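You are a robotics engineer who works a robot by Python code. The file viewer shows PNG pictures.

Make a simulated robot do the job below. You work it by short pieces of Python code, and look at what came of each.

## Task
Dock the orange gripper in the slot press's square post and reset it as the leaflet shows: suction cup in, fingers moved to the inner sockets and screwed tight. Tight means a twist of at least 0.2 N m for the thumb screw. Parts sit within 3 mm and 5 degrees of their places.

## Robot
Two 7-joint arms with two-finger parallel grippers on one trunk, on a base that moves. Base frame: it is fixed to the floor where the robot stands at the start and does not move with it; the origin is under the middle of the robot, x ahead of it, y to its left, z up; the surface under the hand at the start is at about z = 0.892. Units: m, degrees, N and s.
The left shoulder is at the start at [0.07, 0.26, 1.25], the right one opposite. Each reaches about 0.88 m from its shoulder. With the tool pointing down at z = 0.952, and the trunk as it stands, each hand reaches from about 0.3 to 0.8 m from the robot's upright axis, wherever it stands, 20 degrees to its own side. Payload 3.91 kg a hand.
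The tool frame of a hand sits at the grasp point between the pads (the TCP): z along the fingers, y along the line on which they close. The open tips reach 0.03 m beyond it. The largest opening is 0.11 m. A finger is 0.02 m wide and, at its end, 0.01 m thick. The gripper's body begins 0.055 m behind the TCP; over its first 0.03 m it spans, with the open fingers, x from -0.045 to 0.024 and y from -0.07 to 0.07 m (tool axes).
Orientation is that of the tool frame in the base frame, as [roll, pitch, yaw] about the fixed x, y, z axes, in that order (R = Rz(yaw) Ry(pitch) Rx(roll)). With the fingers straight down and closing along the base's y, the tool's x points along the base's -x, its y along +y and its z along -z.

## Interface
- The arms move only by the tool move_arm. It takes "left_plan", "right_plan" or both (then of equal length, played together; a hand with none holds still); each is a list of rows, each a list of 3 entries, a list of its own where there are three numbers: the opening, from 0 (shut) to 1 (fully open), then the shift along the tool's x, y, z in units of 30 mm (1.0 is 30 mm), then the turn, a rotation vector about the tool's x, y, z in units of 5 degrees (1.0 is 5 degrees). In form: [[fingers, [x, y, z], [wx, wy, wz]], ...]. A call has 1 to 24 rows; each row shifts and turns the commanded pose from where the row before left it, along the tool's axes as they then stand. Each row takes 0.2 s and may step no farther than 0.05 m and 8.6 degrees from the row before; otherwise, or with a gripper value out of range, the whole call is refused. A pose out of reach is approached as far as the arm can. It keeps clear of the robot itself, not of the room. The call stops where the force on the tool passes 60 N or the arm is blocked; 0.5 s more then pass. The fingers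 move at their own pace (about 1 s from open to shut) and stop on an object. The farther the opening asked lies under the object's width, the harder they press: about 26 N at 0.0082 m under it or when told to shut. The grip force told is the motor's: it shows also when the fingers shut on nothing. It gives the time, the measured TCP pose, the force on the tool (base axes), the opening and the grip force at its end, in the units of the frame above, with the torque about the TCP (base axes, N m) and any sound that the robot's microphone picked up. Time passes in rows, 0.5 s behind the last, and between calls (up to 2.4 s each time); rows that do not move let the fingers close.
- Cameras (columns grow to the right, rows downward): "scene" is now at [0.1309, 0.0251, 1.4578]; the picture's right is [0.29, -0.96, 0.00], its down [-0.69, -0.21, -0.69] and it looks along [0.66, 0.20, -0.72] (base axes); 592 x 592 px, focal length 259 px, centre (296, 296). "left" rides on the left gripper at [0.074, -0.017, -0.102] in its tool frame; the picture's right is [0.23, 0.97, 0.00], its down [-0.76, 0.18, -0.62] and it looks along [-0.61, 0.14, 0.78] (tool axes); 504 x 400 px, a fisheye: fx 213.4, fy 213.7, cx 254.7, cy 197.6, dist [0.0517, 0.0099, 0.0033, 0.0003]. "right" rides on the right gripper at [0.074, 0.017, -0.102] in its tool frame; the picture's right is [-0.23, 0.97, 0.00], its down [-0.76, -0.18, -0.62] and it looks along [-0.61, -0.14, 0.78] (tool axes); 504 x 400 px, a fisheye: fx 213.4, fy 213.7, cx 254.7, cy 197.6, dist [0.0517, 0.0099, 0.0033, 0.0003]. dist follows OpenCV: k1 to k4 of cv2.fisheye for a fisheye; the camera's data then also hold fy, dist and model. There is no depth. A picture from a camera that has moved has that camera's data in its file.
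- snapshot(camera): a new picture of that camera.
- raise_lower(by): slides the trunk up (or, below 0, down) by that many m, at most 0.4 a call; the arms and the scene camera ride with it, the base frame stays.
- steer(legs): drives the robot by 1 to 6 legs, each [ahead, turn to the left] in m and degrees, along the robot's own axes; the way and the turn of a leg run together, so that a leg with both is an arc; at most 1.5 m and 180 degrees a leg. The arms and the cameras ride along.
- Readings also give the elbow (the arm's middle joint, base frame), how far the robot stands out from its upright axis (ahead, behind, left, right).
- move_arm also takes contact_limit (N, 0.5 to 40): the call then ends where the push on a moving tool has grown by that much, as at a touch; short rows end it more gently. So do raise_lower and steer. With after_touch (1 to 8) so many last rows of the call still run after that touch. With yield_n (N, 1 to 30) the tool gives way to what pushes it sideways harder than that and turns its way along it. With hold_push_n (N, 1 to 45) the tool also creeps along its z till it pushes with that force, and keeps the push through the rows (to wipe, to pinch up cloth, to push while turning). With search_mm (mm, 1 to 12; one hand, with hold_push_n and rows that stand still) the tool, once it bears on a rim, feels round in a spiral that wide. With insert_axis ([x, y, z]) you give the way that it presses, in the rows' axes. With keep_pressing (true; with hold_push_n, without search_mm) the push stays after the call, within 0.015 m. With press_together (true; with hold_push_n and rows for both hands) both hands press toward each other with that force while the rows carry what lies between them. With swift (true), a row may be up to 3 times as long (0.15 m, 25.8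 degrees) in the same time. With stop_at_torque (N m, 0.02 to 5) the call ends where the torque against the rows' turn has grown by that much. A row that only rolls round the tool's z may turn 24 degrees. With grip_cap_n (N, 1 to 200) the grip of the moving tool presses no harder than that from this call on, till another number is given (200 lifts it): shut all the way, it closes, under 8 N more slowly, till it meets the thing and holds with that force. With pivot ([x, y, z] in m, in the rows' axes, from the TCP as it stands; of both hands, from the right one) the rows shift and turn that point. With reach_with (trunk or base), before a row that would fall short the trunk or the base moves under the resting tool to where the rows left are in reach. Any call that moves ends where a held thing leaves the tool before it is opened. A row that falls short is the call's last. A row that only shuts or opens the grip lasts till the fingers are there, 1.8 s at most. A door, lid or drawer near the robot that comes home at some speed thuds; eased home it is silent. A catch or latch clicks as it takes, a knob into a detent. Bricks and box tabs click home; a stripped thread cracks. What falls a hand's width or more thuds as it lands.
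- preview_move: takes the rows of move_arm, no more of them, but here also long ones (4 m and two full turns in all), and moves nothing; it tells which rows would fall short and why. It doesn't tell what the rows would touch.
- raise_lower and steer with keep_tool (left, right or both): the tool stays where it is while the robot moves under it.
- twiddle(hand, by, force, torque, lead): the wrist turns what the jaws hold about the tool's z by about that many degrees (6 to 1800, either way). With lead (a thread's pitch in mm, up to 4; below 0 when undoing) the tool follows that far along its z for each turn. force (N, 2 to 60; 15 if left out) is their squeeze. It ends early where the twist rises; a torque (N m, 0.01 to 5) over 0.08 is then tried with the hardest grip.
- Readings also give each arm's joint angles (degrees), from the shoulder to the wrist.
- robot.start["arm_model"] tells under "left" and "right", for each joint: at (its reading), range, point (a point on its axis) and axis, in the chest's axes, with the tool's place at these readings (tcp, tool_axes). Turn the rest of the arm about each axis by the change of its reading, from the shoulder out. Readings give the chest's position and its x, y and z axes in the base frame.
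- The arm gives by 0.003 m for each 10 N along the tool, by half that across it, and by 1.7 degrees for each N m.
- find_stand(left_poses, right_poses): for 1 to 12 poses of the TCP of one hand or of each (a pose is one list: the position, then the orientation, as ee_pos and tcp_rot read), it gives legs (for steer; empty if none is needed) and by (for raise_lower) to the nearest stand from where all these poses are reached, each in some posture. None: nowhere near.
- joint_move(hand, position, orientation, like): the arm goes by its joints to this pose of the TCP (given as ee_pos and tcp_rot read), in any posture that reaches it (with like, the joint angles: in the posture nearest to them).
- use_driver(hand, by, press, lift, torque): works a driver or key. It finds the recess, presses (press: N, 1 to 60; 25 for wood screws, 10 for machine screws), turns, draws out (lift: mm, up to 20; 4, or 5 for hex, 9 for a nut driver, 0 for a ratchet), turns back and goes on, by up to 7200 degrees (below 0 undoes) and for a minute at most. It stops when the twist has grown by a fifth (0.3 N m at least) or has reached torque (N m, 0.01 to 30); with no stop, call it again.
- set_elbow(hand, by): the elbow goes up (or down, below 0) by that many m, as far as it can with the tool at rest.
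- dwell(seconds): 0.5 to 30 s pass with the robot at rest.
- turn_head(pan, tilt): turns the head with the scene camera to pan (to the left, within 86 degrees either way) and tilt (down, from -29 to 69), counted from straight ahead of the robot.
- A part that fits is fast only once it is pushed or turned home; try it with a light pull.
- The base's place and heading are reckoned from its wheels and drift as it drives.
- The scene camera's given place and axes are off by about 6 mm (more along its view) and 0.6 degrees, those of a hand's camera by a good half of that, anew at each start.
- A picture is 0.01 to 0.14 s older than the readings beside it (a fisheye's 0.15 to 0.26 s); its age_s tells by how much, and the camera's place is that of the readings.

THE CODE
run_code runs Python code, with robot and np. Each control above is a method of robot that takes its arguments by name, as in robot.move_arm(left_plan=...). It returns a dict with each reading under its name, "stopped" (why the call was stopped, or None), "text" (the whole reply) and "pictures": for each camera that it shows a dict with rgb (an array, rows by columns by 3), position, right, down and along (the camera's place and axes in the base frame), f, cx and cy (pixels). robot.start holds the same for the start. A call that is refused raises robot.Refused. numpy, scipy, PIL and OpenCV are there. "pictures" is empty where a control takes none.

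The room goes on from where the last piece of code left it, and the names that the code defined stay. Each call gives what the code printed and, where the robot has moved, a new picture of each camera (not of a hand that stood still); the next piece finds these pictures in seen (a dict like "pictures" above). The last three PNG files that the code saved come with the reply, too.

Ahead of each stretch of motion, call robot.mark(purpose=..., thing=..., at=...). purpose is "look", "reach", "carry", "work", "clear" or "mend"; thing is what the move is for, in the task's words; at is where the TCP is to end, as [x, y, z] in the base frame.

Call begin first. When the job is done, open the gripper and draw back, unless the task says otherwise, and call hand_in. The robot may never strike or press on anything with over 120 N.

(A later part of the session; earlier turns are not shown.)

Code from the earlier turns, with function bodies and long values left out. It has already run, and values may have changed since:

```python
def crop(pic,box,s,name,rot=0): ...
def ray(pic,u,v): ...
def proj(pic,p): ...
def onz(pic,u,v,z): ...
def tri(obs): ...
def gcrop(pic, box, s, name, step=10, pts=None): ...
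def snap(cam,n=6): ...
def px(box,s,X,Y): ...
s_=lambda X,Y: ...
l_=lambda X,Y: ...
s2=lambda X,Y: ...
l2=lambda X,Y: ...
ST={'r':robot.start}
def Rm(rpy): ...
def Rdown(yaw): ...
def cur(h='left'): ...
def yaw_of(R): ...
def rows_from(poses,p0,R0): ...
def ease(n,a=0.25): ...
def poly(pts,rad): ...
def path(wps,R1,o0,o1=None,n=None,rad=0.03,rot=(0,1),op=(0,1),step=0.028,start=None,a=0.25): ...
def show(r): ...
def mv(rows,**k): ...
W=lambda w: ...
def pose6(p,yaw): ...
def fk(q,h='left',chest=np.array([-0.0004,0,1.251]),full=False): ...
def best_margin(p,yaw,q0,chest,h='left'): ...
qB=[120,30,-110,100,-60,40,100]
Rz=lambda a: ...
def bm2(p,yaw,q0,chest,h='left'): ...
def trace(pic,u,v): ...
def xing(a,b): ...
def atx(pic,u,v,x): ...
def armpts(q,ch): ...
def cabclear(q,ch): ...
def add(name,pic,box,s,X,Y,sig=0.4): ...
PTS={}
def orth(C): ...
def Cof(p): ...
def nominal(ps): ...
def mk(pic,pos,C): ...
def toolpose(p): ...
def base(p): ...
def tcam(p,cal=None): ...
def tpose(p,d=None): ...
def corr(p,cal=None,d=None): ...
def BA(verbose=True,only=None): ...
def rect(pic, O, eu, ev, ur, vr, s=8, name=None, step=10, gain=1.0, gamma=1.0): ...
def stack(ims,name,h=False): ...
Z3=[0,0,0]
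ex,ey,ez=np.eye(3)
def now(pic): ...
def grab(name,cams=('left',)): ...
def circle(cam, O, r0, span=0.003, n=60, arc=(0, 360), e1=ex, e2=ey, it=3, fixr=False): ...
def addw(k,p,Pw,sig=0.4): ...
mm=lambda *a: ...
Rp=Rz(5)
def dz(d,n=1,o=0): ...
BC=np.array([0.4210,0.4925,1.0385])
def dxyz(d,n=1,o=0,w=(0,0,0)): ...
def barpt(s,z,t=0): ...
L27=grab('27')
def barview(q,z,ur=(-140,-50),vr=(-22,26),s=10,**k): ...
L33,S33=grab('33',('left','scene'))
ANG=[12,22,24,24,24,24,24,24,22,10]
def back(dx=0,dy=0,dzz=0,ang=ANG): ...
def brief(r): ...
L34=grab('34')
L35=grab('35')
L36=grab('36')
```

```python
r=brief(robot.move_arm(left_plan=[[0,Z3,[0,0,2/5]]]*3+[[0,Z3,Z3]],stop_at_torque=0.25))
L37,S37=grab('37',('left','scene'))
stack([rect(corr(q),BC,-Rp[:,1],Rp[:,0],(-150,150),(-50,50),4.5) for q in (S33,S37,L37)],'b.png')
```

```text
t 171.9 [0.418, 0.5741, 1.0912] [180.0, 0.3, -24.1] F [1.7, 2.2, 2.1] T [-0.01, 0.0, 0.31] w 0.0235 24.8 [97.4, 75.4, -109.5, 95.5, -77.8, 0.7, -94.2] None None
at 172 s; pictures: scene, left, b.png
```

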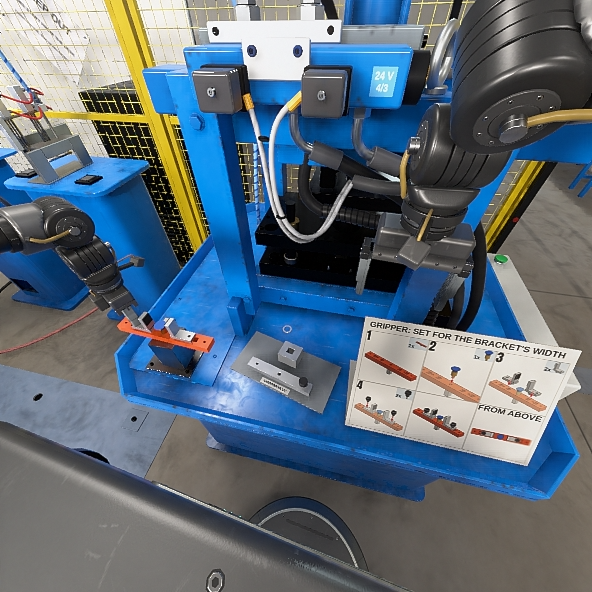

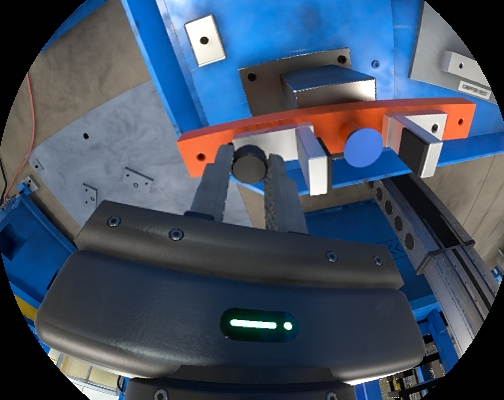

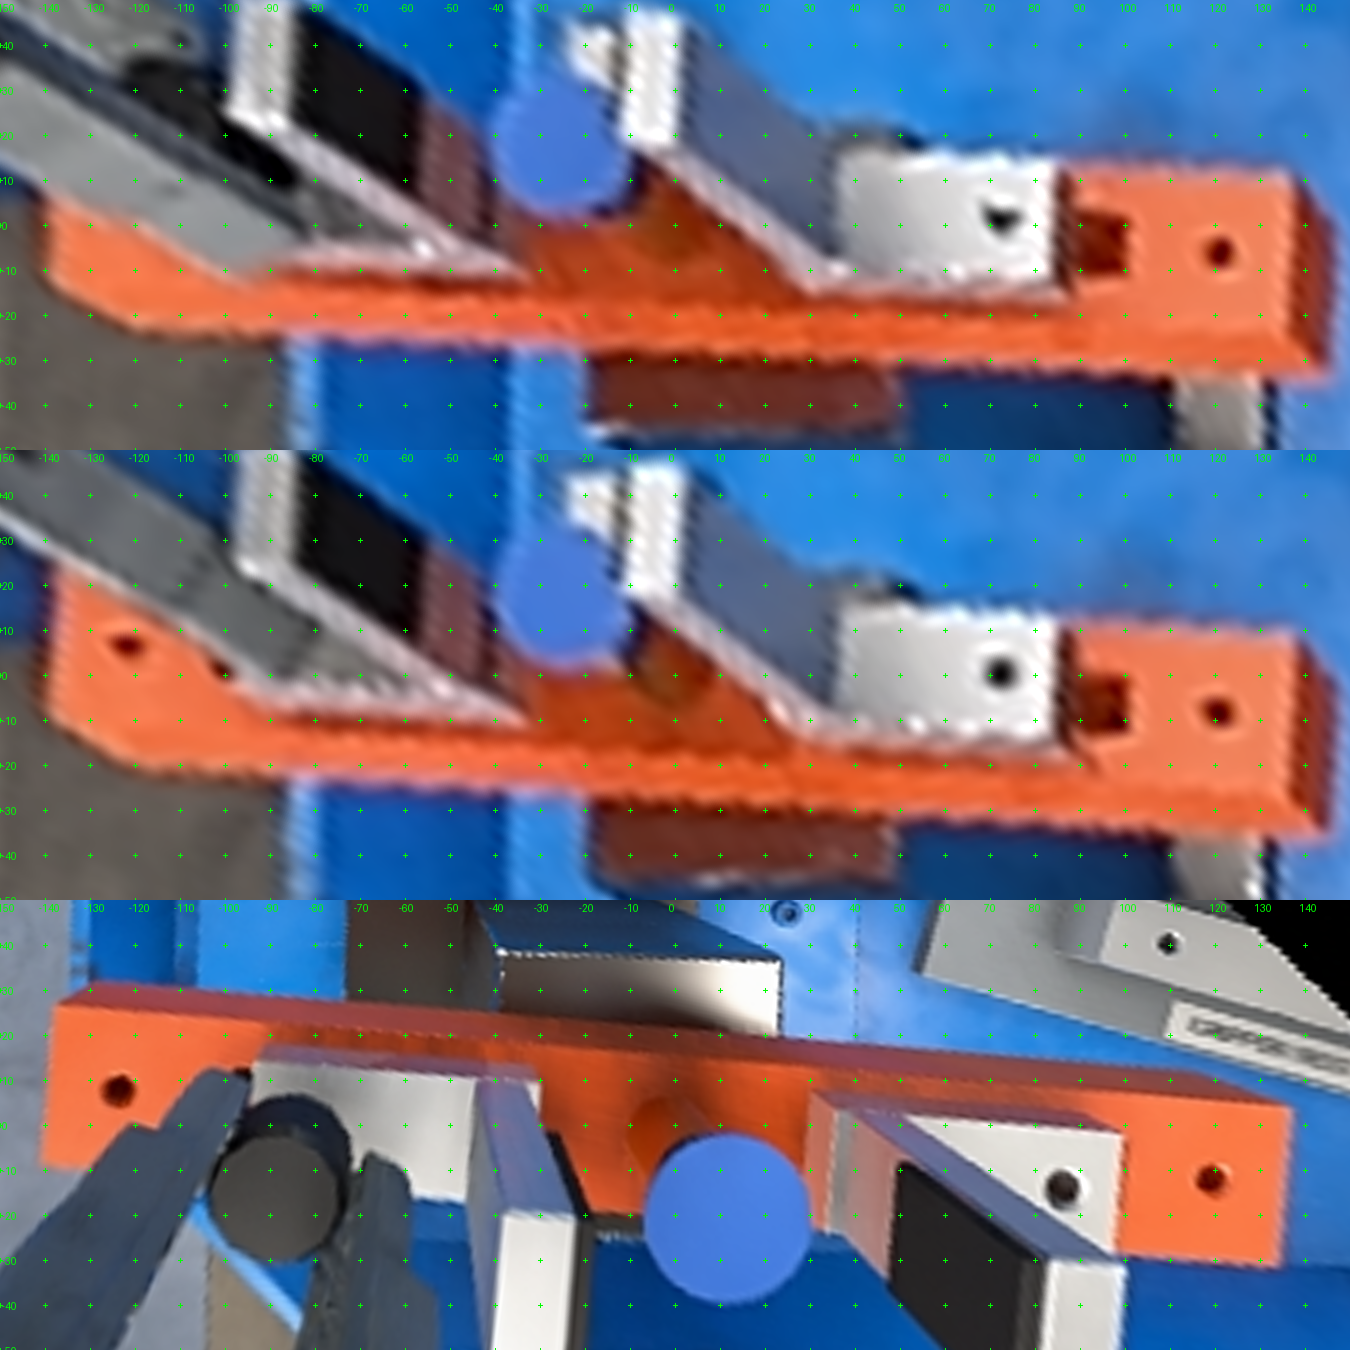

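```python
st=now(L37); p=st[0]; c=PTS['scrR']+mm(0.8,0,0)
rows=path([(p[0],p[1],1.155),(0.428,0.37,1.14),(0.434,0.16,1.012),(c[0],c[1],0.99)],Rdown(-84.3),W(0.032),W(0.042),rad=[0.025,0.06,0.04],start=st,n=22,rot=(0.08,0.97),op=(0.2,0.6),a=0.18)
pv=robot.preview_move(left_plan=rows); print(len(rows),max(np.linalg.norm(x[2]) for x in rows)*5,pv['text'])
ch=np.array(ST['r']['chest position'])
for tgt in [(0.432,0.25,1.067),(0.433,0.2,1.037),(0.434,0.16,1.016),(0.44,0.107,0.99)]:
    m,qg,e=bm2(np.array(tgt),-90,np.array(qB,float),ch); print(tgt,round(cabclear(qg,ch),3))
if 'every row' in pv['text']:
    robot.mark(purpose='clear',thing='thumb screw',at=[float(x) for x in p])
    brief(robot.move_arm(left_plan=[[W(0.032),Z3,Z3]]))
    robot.mark(purpose='reach',thing='second thumb screw',at=[float(c[0]),float(c[1]),0.958])
    mv(rows)
    L38,S38=grab('38',('left','scene')); o,RR=now(L38); print(o,RR.T@(c-o))
    rect(tcam(L38),[0,0,o[2]-0.9435],-ex,ey,(-90,30),(-24,24),10,'c.png',step=5,gamma=0.6)
    stack([rect(corr(q),BC,-Rp[:,1],Rp[:,0],(-150,150),(-50,50),4.5) for q in (S38,)],'b.png')
```

```text
22 7.0064537477157955 every row is in reach
(0.432, 0.25, 1.067) 0.12
(0.433, 0.2, 1.037) 0.092
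(0.434, 0.16, 1.016) 0.09
(0.44, 0.107, 0.99) 0.081
t 173.3 [0.4172, 0.5721, 1.0903] [179.9, 0.3, -24.8] F [0.3, 0.4, 0.1] T [0.0, -0.02, -0.06] w 0.0325 0.1 [97.3, 75.4, -109.5, 95.6, -77.7, 0.7, -94.8] None None
t: 178.0
left_ee_pos: [0.4344, 0.1047, 0.9897]
left_tcp_rot: [180.0, 0.1, 95.1]
left_wrist_force: [0.0, 0.4, 0.8]
left_ft_torque: [0.01, -0.02, -0.03]
left_width: 0.0424
left_gripper_force: 0.0
left_joint angles: [83.7, 13.5, -112.9, 105.6, -67.8, -12.4, 95.9]
left joints allow a turn about the tool's z of: [280.0, -80.0]
stopped: None
[0.4337 0.1056 0.9904] [0.0012 0.0062 0.0489]
at 178 s; pictures: scene, left, c.png, b.png
```

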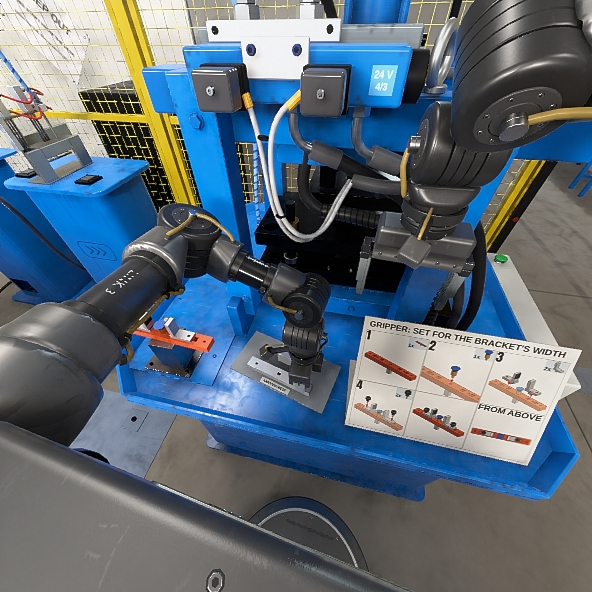

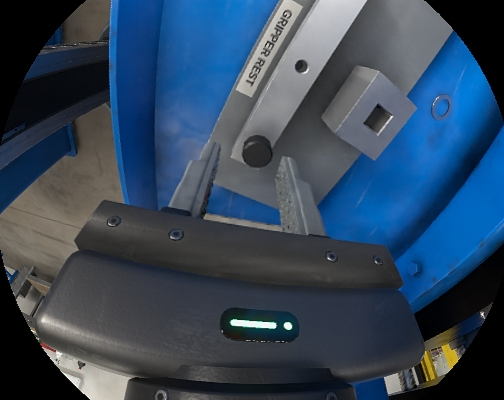

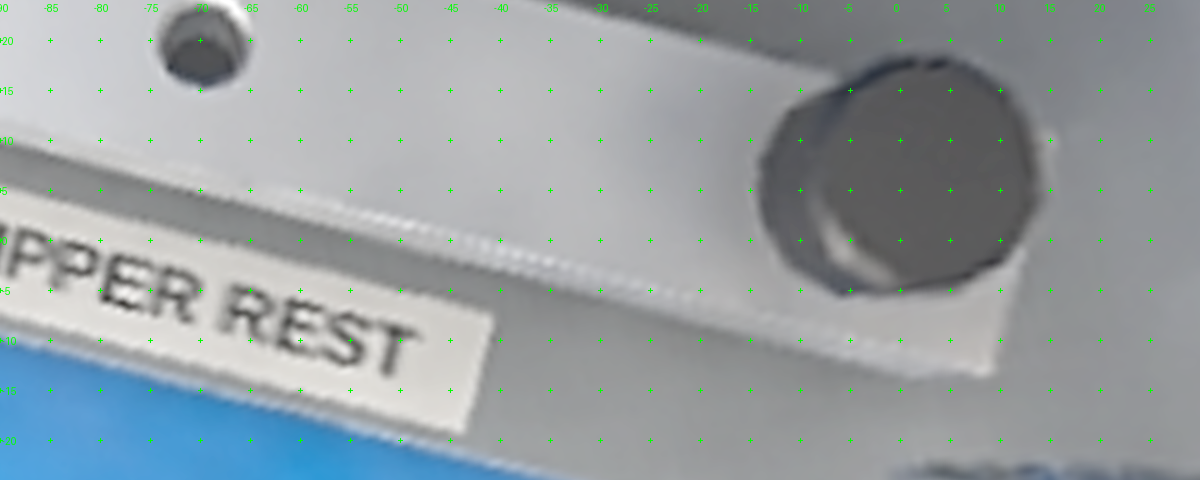

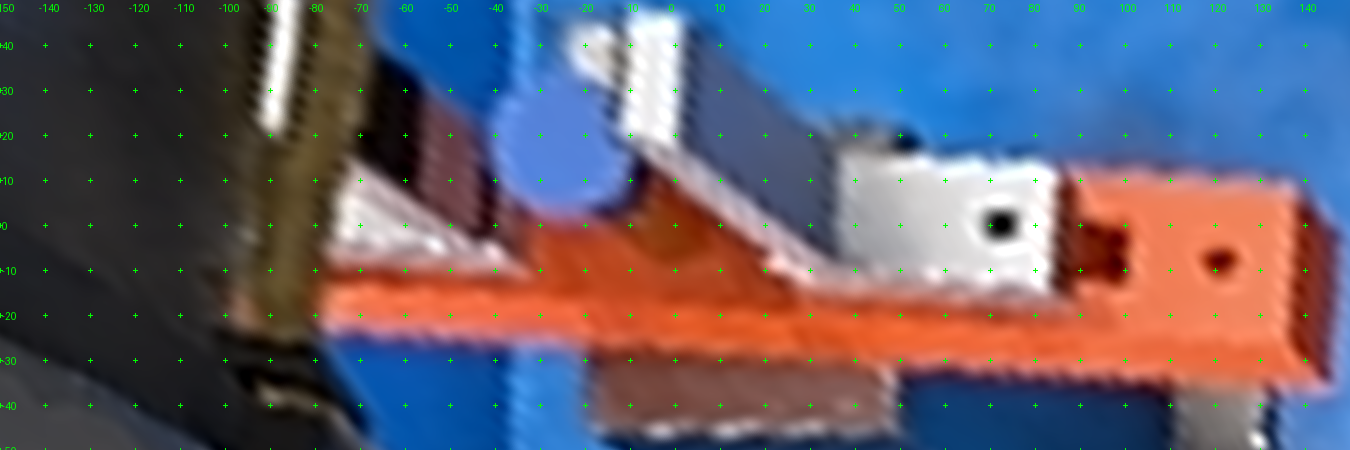

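```python
c38=corr(L38); t38=tcam(L38); zz=o[2]-0.9435
for k,(u,v) in dict(labFR=(-40.5,-7.5),labNR=(-43.5,-19.4)).items():
    uv=proj(t38,np.array([-u/1000,v/1000,zz])); print(k,(onz(c38,*uv,PTS[k][2])-PTS[k])*1000)
print('washer',(circle(c38,PTS['washer'],0.0158,0.004)[0]-PTS['washer'])*1000)
uv=proj(t38,np.array([-0.0026,0.0066,zz])); print([onz(c38,*uv,z) for z in (0.9415,0.9435)])
```

```text
labFR [ 2.027  -4.3977  0.    ]
labNR [ 2.3129 -4.4738  0.    ]
washer [ 1.5284 -5.1207  0.    ]
[array([0.4409, 0.1025, 0.9415]), array([0.4405, 0.1035, 0.9435])]
at 178 s; pictures: none, as the robot has not moved
```

```python
st=now(L38); k=np.array([0.4398,0.1076])
rows=path([(k[0],k[1],0.978),(k[0],k[1],0.959)],Rdown(-84.3),W(0.042),W(0.036),n=4,rad=0.005,rot=(0,0.6),start=st)+[[0,Z3,Z3]]
robot.mark(purpose='reach',thing='second thumb screw',at=[0.4398,0.1076,0.959])
mv(rows)
L39=grab('39'); o,RR=now(L39); print(o)
stack([rect(tcam(q),[0,0,now(q)[0][2]-0.9435],-ex,ey,(-30,30),(-20,20),11,step=5,gamma=0.6) for q in (L27,L39)],'c.png',True)
```

```text
t: 179.6
left_ee_pos: [0.439, 0.1064, 0.9585]
left_tcp_rot: [-179.9, 0.2, 95.4]
left_wrist_force: [0.2, 0.3, 0.5]
left_ft_torque: [0.0, -0.02, -0.05]
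left_width: 0.0234
left_gripper_force: 25.7
left_joint angles: [80.1, 13.2, -114.2, 100.3, -65.4, -14.0, 91.6]
left joints allow a turn about the tool's z of: [270.0, -80.0]
stopped: None
[0.4389 0.1064 0.9591]
at 180 s; pictures: scene, left, c.png
```

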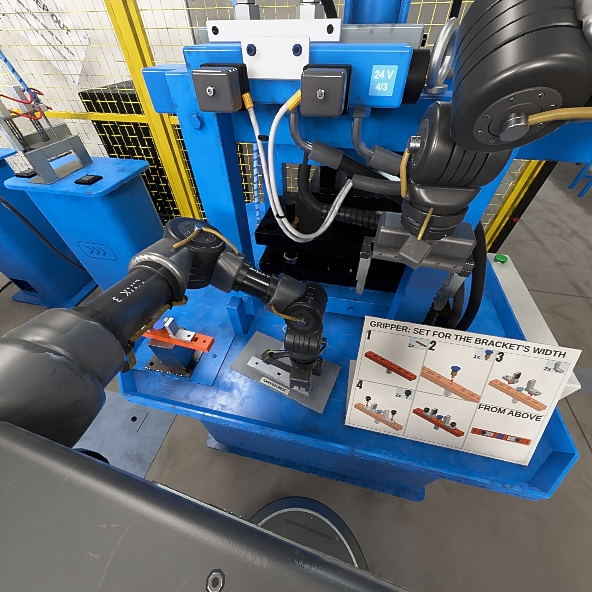

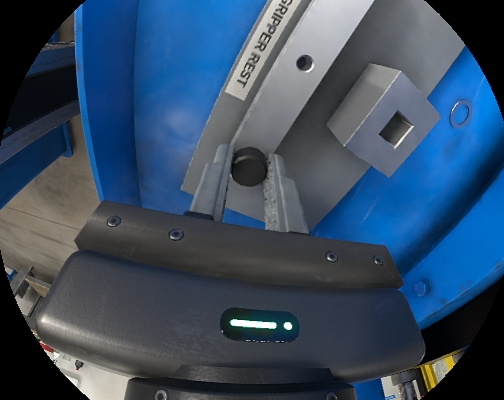

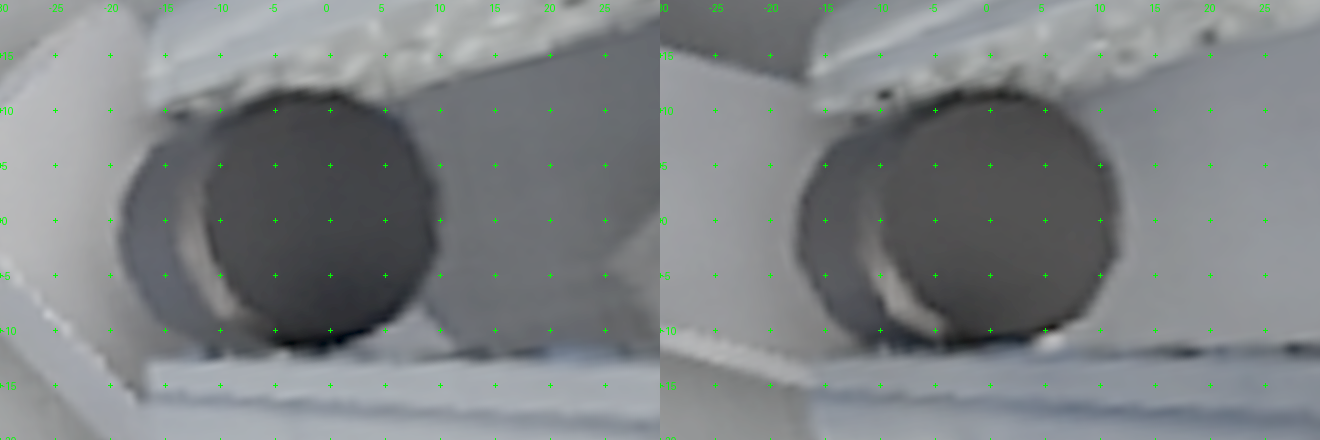

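```python
st=now(L39); p=st[0]; tg=barpt(-80.3,1.116,-4.6)
rows=path([p+[0,0,0.036],(0.432,0.20,1.04),(0.425,0.31,1.13),(tg[0],tg[1],1.135),tg],Rdown(-25),0,rad=[0.014,0.05,0.05,0.015],start=st,step=0.026,rot=(0.15,0.9))+[[0,Z3,Z3]]
pv=robot.preview_move(left_plan=rows); print(len(rows),pv['text'])
if 'every row' in pv['text']:
    robot.mark(purpose='carry',thing='second thumb screw',at=[float(tg[0]),float(tg[1]),1.0945])
    mv(rows)
    L40,S40=grab('40',('left','scene')); o,RR=now(L40); print(o)
    stack([rect(tcam(L40),[0,0,z],-ex,ey,(-40,40),(-24,24),10,step=5,gamma=g) for z,g in ((o[2]-1.0485,1),(0.0156,0.6))],'c.png')
    stack([barview(L40,z,(-100,150),(-30,30),5.5) for z in (1.0385,1.0485)],'b.png')
```

```text
18 every row is in reach
t: 183.6
left_ee_pos: [0.4237, 0.4128, 1.1161]
left_tcp_rot: [-179.8, 0.3, 155.0]
left_wrist_force: [0.8, -0.5, 0.5]
left_ft_torque: [0.0, 0.04, 0.0]
left_width: 0.0234
left_gripper_force: 26.4
left_joint angles: [108.0, 61.1, -120.4, 119.2, -72.9, 0.6, 121.0]
left joints allow a turn about the tool's z of: [290.0, -50.0]
stopped: None
[0.4232 0.4129 1.1159]
at 184 s; pictures: scene, left, c.png, b.png
```

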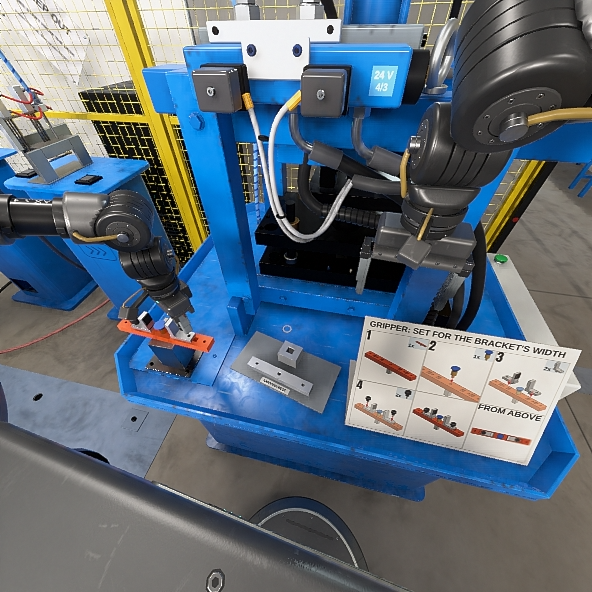

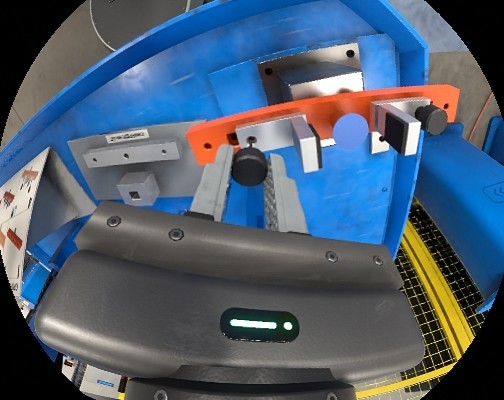

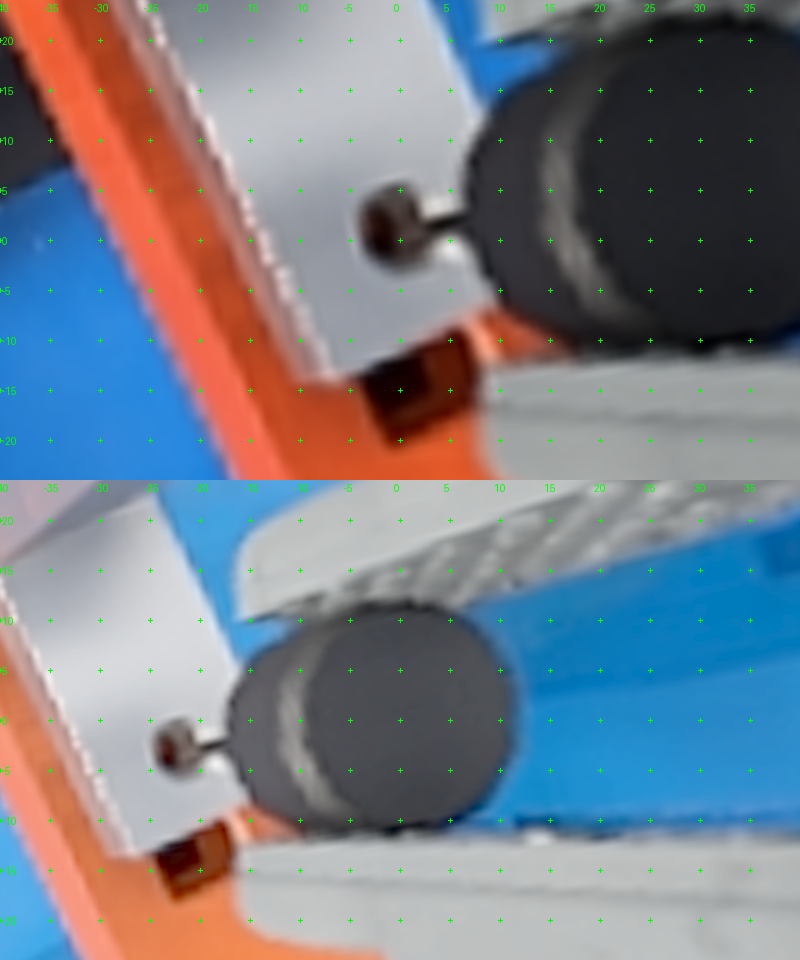

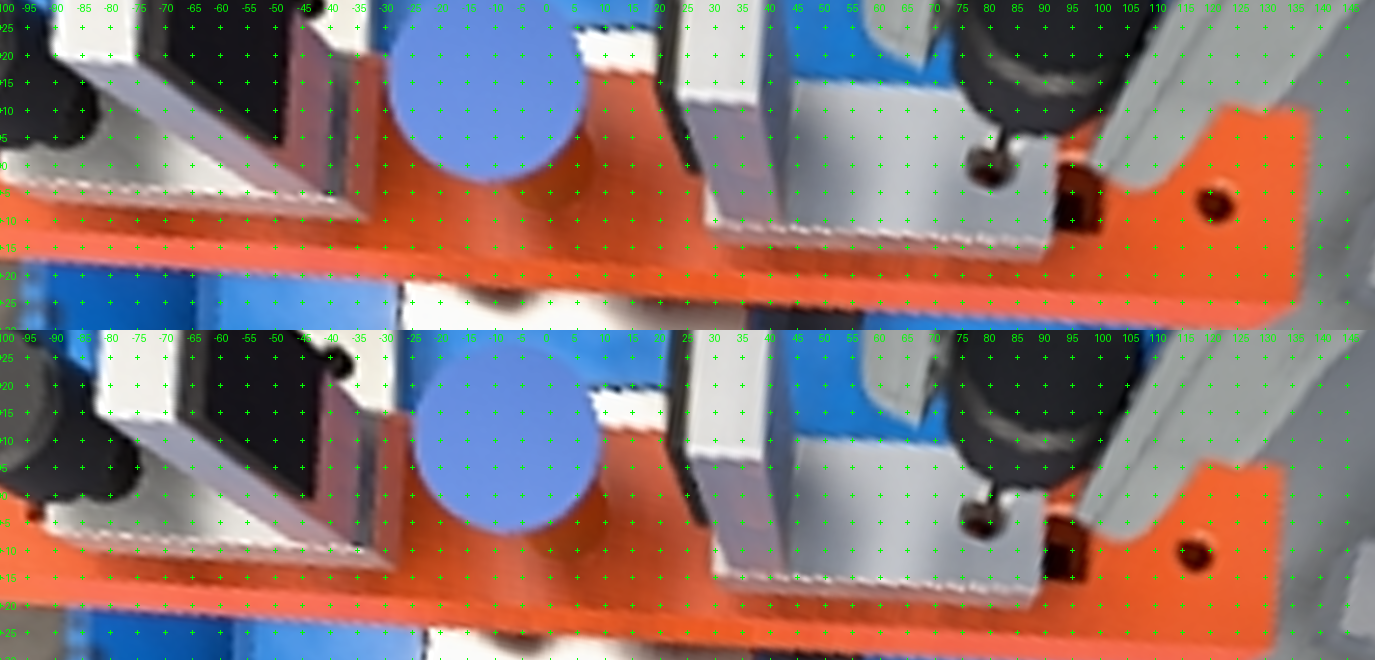

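```python
mv(dxyz((-0.1,0.9,6),2)+dxyz((0,0,19),8),contact_limit=4)
L41,S41=grab('41',('left','scene')); o,RR=now(L41); print(o)
stack([barview(L41,z,(20,145),(-30,30),9,gamma=0.8) for z in (1.0485,)]+[rect(tcam(L41),[0,0,0.0156],-ex,ey,(-40,40),(-24,24),10,step=5,gamma=0.6)],'b.png')
```

```text
t: 186.2
left_ee_pos: [0.4232, 0.4142, 1.0939]
left_tcp_rot: [179.8, 0.1, 155.0]
left_wrist_force: [-1.5, -0.8, 0.3]
left_ft_torque: [0.01, 0.03, 0.0]
left_width: 0.0234
left_gripper_force: 26.0
left_joint angles: [105.9, 60.2, -123.0, 117.9, -69.5, -1.9, 120.1]
left joints allow a turn about the tool's z of: [290.0, -50.0]
stopped in row 10 (left hand): the force on the tool changed by as much as was asked; the commanded pose now lies on the row's line, as far along as the tool got
stopped: stopped in row 10 (left hand): the force on the tool changed by as much as was asked; the commanded pose now lies on the row's line, as far along as the tool got
[0.4234 0.4138 1.0934]
at 186 s; pictures: scene, left, b.png
```

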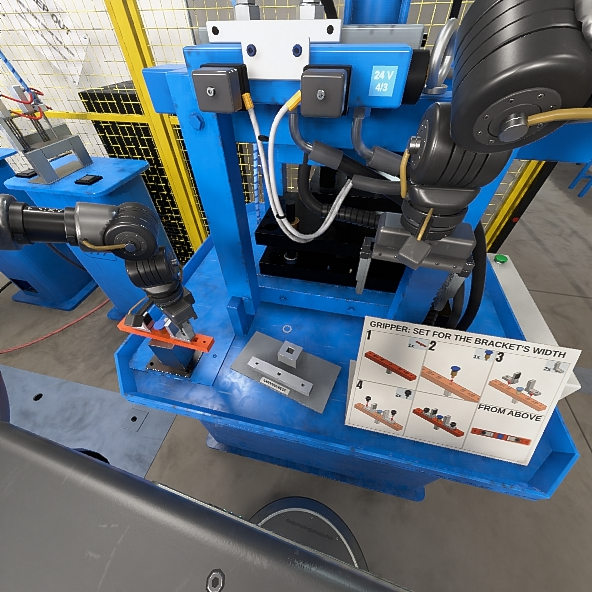

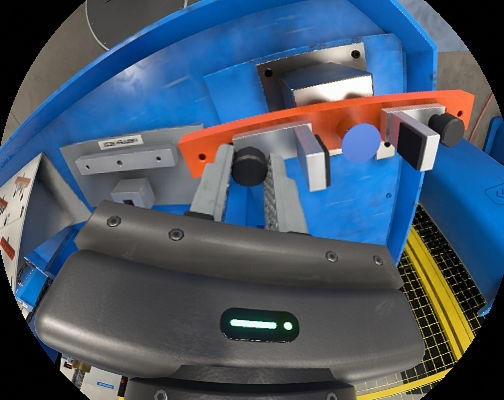

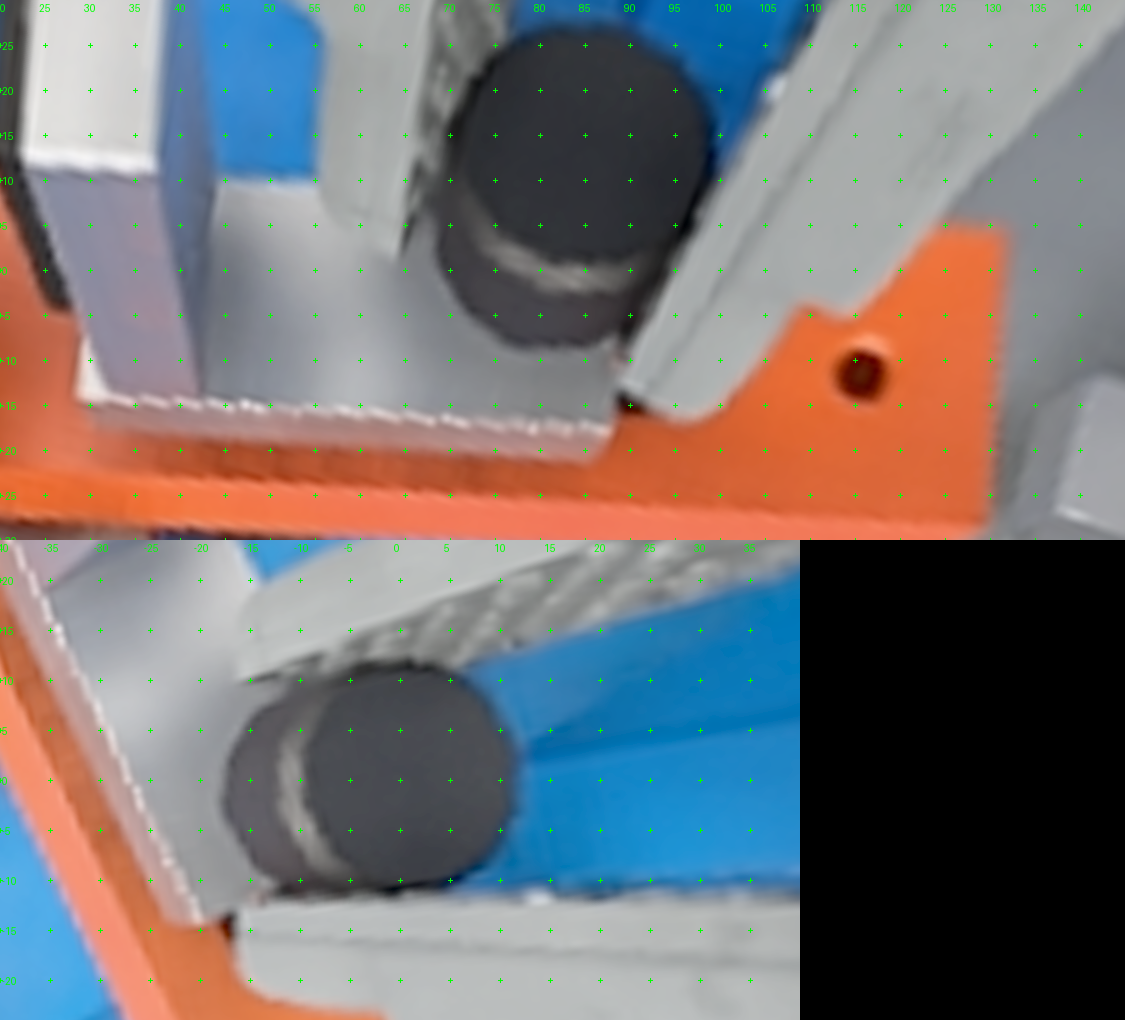

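```python
AG=[8,22,24,24,24,24,24,24,24,24,24,16,8]; print(sum(AG))
def stroke(dzz): return [[0,[0,0,dzz/30],[0,0,AG[0]/5]]]+[[0,Z3,[0,0,a/5]] for a in AG[1:]]
def rewind(dzz): return [[W(0.032),Z3,Z3],[W(0.032),[0,0,dzz/30],[0,0,-AG[0]/5]]]+[[W(0.032),Z3,[0,0,-a/5]] for a in AG[1:]]+[[0,Z3,Z3]]
pv=robot.preview_move(left_plan=stroke(1.0)); print(pv['text'])
KP=[]
if 'every row' in pv['text']:
    robot.mark(purpose='work',thing='second thumb screw',at=[0.4234,0.4135,1.0895])
    r=brief(robot.move_arm(left_plan=stroke(1.0),stop_at_torque=0.12,grip_cap_n=10)); KP.append(grab('k'))
    for i in range(2):
        if r['stopped'] or abs(r['left_ft_torque'][2])>0.09 or np.linalg.norm(r['left_wrist_force'])>7: break
        r=brief(robot.move_arm(left_plan=rewind(0.6)))
        if r['stopped'] or np.linalg.norm(r['left_wrist_force'])>7: break
        r=brief(robot.move_arm(left_plan=stroke(0.1),stop_at_torque=0.12)); KP.append(grab('k'))
    stack([barview(q,1.0485,(20,145),(-30,30),8,gamma=0.8) for q in (KP[0],KP[-1])],'b.png')
```

```text
270
every row is in reach
t 189.2 [0.4236, 0.4134, 1.0934] [179.9, -0.1, -114.7] F [1.3, -0.7, -2.6] T [-0.04, -0.04, 0.01] w 0.0241 11.8 [107.5, 59.7, -125.6, 117.8, -68.1, -1.4, -149.7] None None
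t 193.5 [0.4241, 0.4134, 1.0917] [-179.9, 0.1, 155.3] F [-0.1, -0.8, 0.5] T [0.0, 0.03, 0.01] w 0.0242 8.6 [99.8, 61.9, -113.8, 117.4, -74.4, -2.7, 119.4] None None
t 196.5 [0.4243, 0.4132, 1.0913] [-180.0, 0.1, -115.1] F [-0.7, -0.6, 0.1] T [-0.05, 0.03, 0.04] w 0.0242 9.0 [106.4, 59.9, -124.6, 117.6, -68.2, -1.9, -150.2] None None
t 201.2 [0.424, 0.4133, 1.0912] [-180.0, -0.1, 154.9] F [-0.4, -0.6, 0.6] T [-0.03, 0.01, -0.01] w 0.0239 9.6 [100.5, 61.6, -114.9, 117.4, -73.9, -2.6, 119.3] None None
t 204.2 [0.4238, 0.4132, 1.0912] [-179.8, -0.3, -114.9] F [-0.7, -2.2, 0.3] T [-0.07, 0.0, 0.04] w 0.0239 10.0 [106.9, 60.1, -125.0, 117.7, -68.0, -1.6, -150.3] None None
at 204 s; pictures: scene, left, b.png
```

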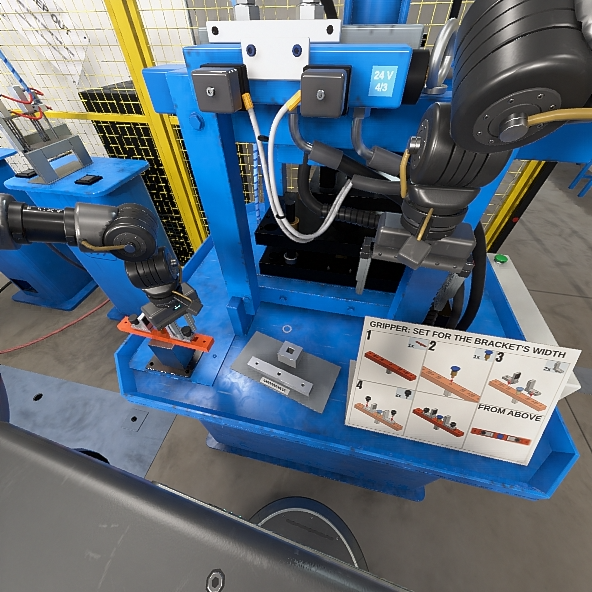

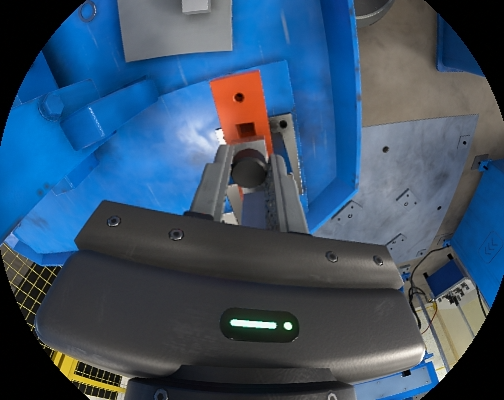

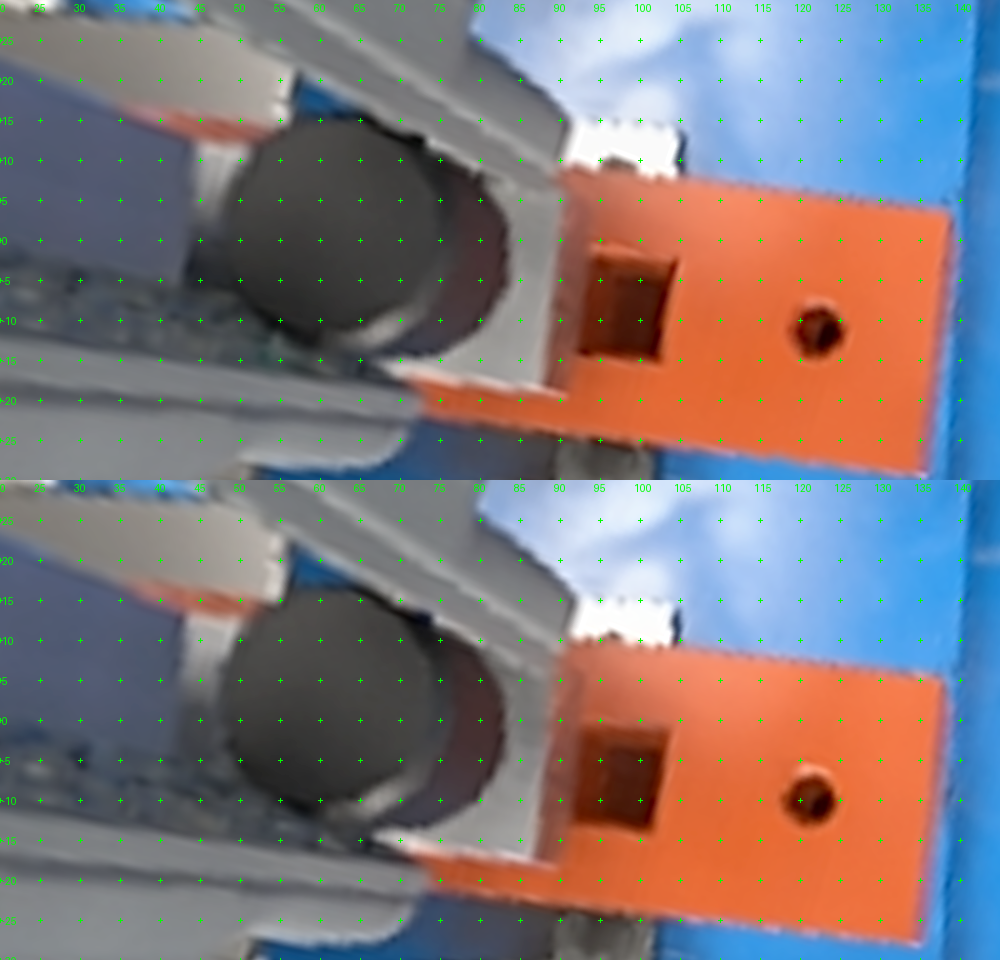

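```python
for i in range(5):
    r=brief(robot.move_arm(left_plan=rewind(0.6)))
    if r['stopped'] or np.linalg.norm(r['left_wrist_force'])>7: break
    r=brief(robot.move_arm(left_plan=stroke(0.1),stop_at_torque=0.12)); KP.append(grab('k'))
    if r['stopped'] or abs(r['left_ft_torque'][2])>0.09 or np.linalg.norm(r['left_wrist_force'])>7 or 'heard' in r['text']: break
print('heard' in r['text'])
stack([barview(q,1.0485,(20,145),(-30,30),8,gamma=0.8) for q in (KP[-2],KP[-1])],'b.png')
```

```text
t 208.5 [0.4228, 0.4124, 1.0911] [179.9, 0.2, 155.2] F [0.0, 0.2, 1.2] T [-0.02, 0.0, 0.0] w 0.0242 9.1 [100.7, 61.7, -115.7, 117.6, -73.2, -3.1, 119.5] None None
t 211.5 [0.4235, 0.4133, 1.09] [-180.0, -0.1, -115.0] F [1.2, -1.1, 0.4] T [0.0, 0.0, -0.04] w 0.0242 9.6 [106.9, 59.8, -125.1, 117.9, -68.1, -1.7, -149.9] None None
t 215.7 [0.4243, 0.4138, 1.0902] [179.9, 0.1, 155.2] F [-0.5, -0.8, 0.2] T [0.1, 0.05, 0.0] w 0.0242 8.9 [100.1, 61.6, -114.9, 117.2, -73.6, -3.0, 119.4] None None
t 218.8 [0.4232, 0.4133, 1.0903] [-179.9, -0.2, -114.8] F [0.5, 0.3, 0.8] T [0.02, -0.01, 0.04] w 0.024 9.4 [107.5, 59.7, -126.4, 117.8, -67.2, -1.8, -149.8] None None
t 223.1 [0.4236, 0.4131, 1.0902] [-180.0, 0.1, 155.1] F [-0.9, -1.9, 0.0] T [0.04, -0.02, 0.02] w 0.0241 9.9 [98.6, 61.9, -113.2, 117.1, -74.2, -3.4, 118.9] None None
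t 226.2 [0.4235, 0.4132, 1.0899] [180.0, 0.0, -115.1] F [-0.2, -1.3, 0.3] T [-0.02, -0.01, 0.02] w 0.0239 8.9 [107.1, 59.7, -125.7, 117.7, -67.6, -1.8, -150.2] None None
t 230.5 [0.4236, 0.4127, 1.0893] [-180.0, 0.1, 155.3] F [-0.7, 0.0, 0.2] T [-0.01, -0.03, 0.04] w 0.0241 8.4 [99.1, 61.8, -113.8, 117.1, -73.9, -3.3, 119.3] None None
t 233.1 [0.4244, 0.4119, 1.0889] [179.8, 0.0, -45.8] F [2.4, -0.6, -0.7] T [-0.06, 0.02, -0.06] w 0.0238 8.9 [104.5, 60.3, -121.9, 117.4, -69.6, -2.2, -81.1] None stopped in row 11 (left hand): the torque grew by the amount asked; the commanded pose is now the measured one
False
at 233 s; pictures: scene, left, b.png
```

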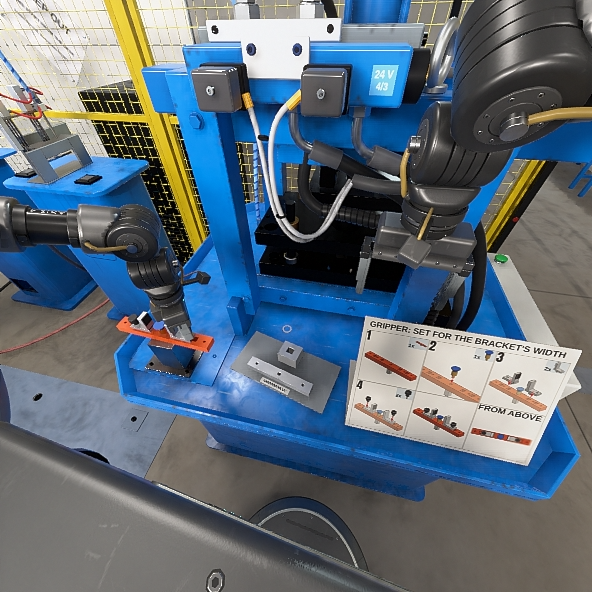

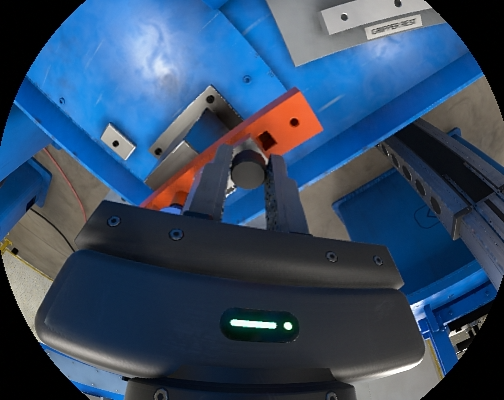

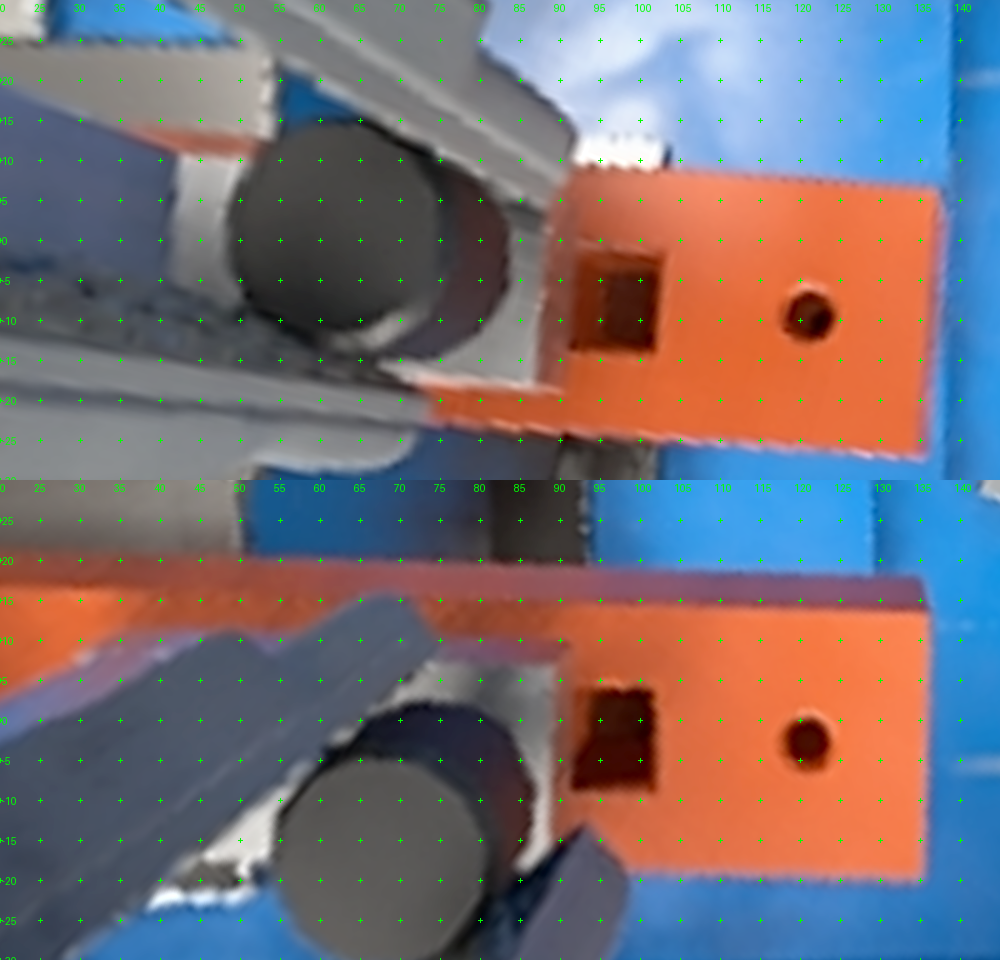

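```python
robot.mark(purpose='work',thing='second thumb screw',at=[0.4236,0.4127,1.089])
r=brief(robot.move_arm(left_plan=[[0,Z3,Z3]]+[[0,Z3,[0,0,2/5]]]*6+[[0,Z3,Z3]],grip_cap_n=200,stop_at_torque=0.5))
print('heard' in r['text'])
L42,S42=grab('42',('left','scene')); print(now(L42)[0])
stack([rect(corr(q),BC,-Rp[:,1],Rp[:,0],(-150,150),(-50,50),4.5) for q in (S42,L42)],'b.png')
```

```text
t 235.1 [0.4226, 0.411, 1.0884] [179.9, -0.1, -57.2] F [1.7, -4.1, 0.2] T [0.0, -0.01, 0.19] w 0.0236 25.3 [104.4, 60.4, -121.8, 117.4, -69.5, -2.2, -92.6] None None
False
[0.4229 0.4121 1.0886]
at 235 s; pictures: scene, left, b.png
```

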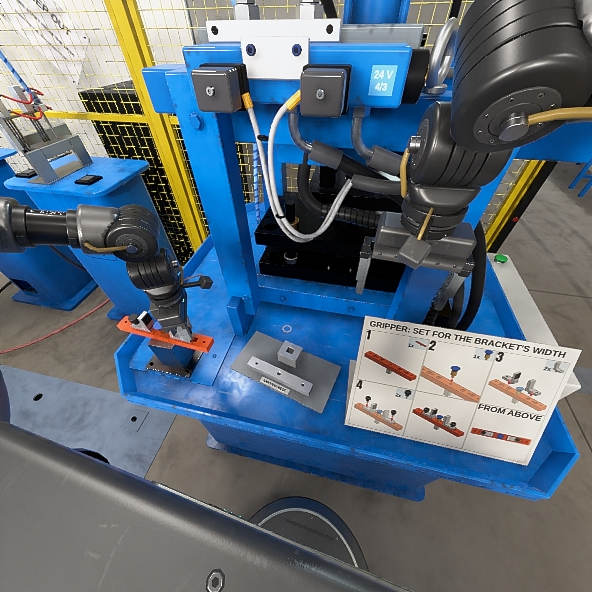

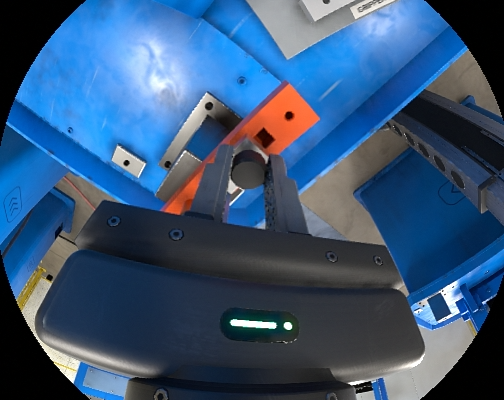

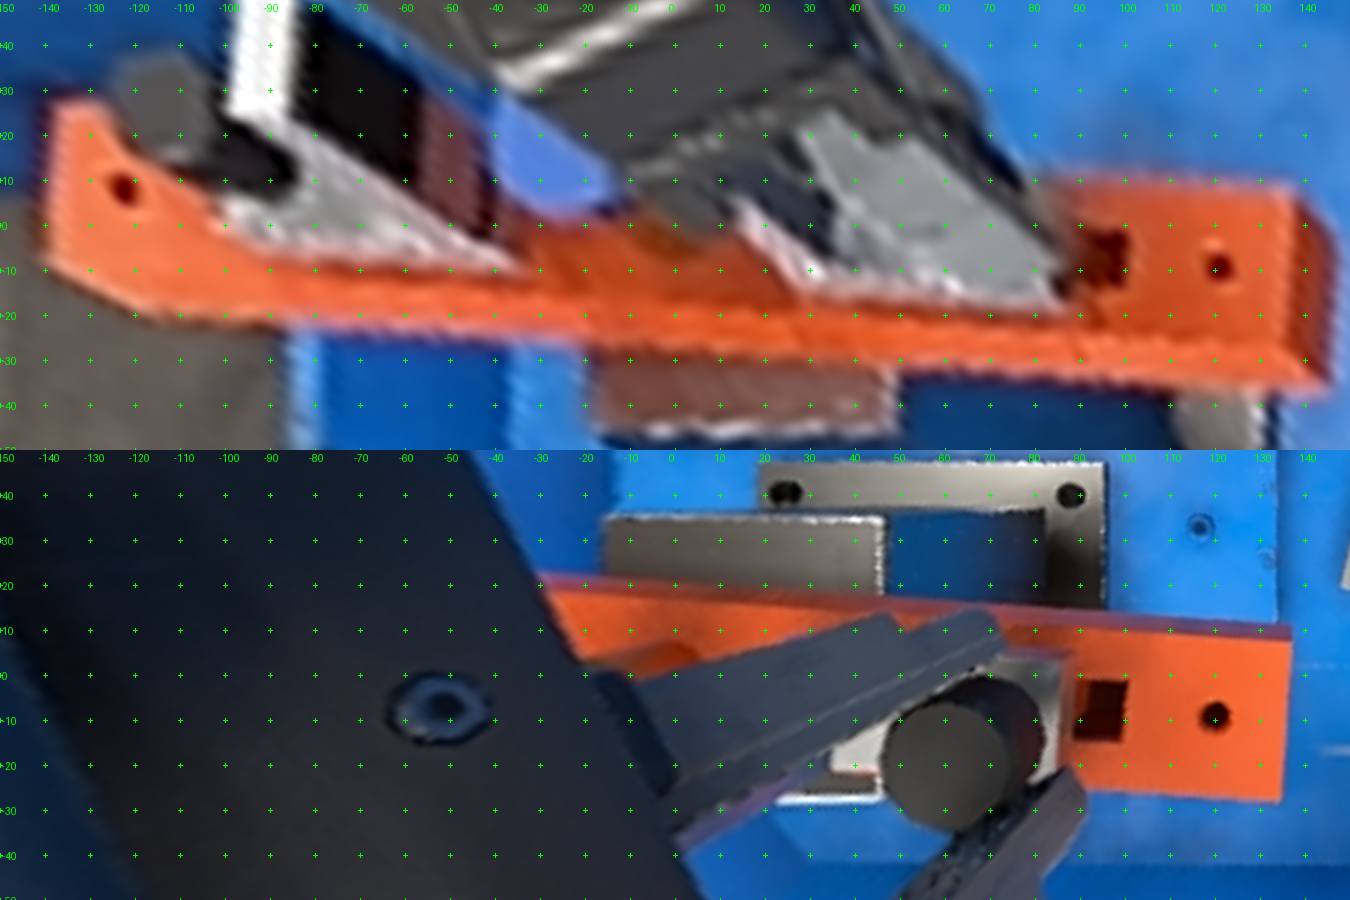

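```python
st=now(L42); tg=st[0]+0.0058*Rp[:,0]+mm(0,-0.6,0)
rows=path([tg],Rz(-7)@st[1],0,n=5,start=st)+[[0,Z3,Z3]]*2
robot.mark(purpose='work',thing='second thumb screw',at=[float(x) for x in tg])
r=brief(robot.move_arm(left_plan=rows,stop_at_torque=0.3))
print('heard' in r['text'])
L43,S43=grab('43',('left','scene')); print(now(L43)[0])
stack([rect(corr(q),BC,-Rp[:,1],Rp[:,0],(-150,150),(-50,50),4.5) for q in (S43,L43)],'b.png')
```

```text
t 237.0 [0.4262, 0.4116, 1.0874] [179.5, -0.1, -64.1] F [-3.4, -4.4, 0.4] T [-0.08, 0.14, 0.29] w 0.0236 25.0 [104.3, 59.9, -121.7, 116.2, -69.5, -1.4, -100.0] None None
False
[0.4264 0.4128 1.0883]
at 237 s; pictures: scene, left, b.png
```

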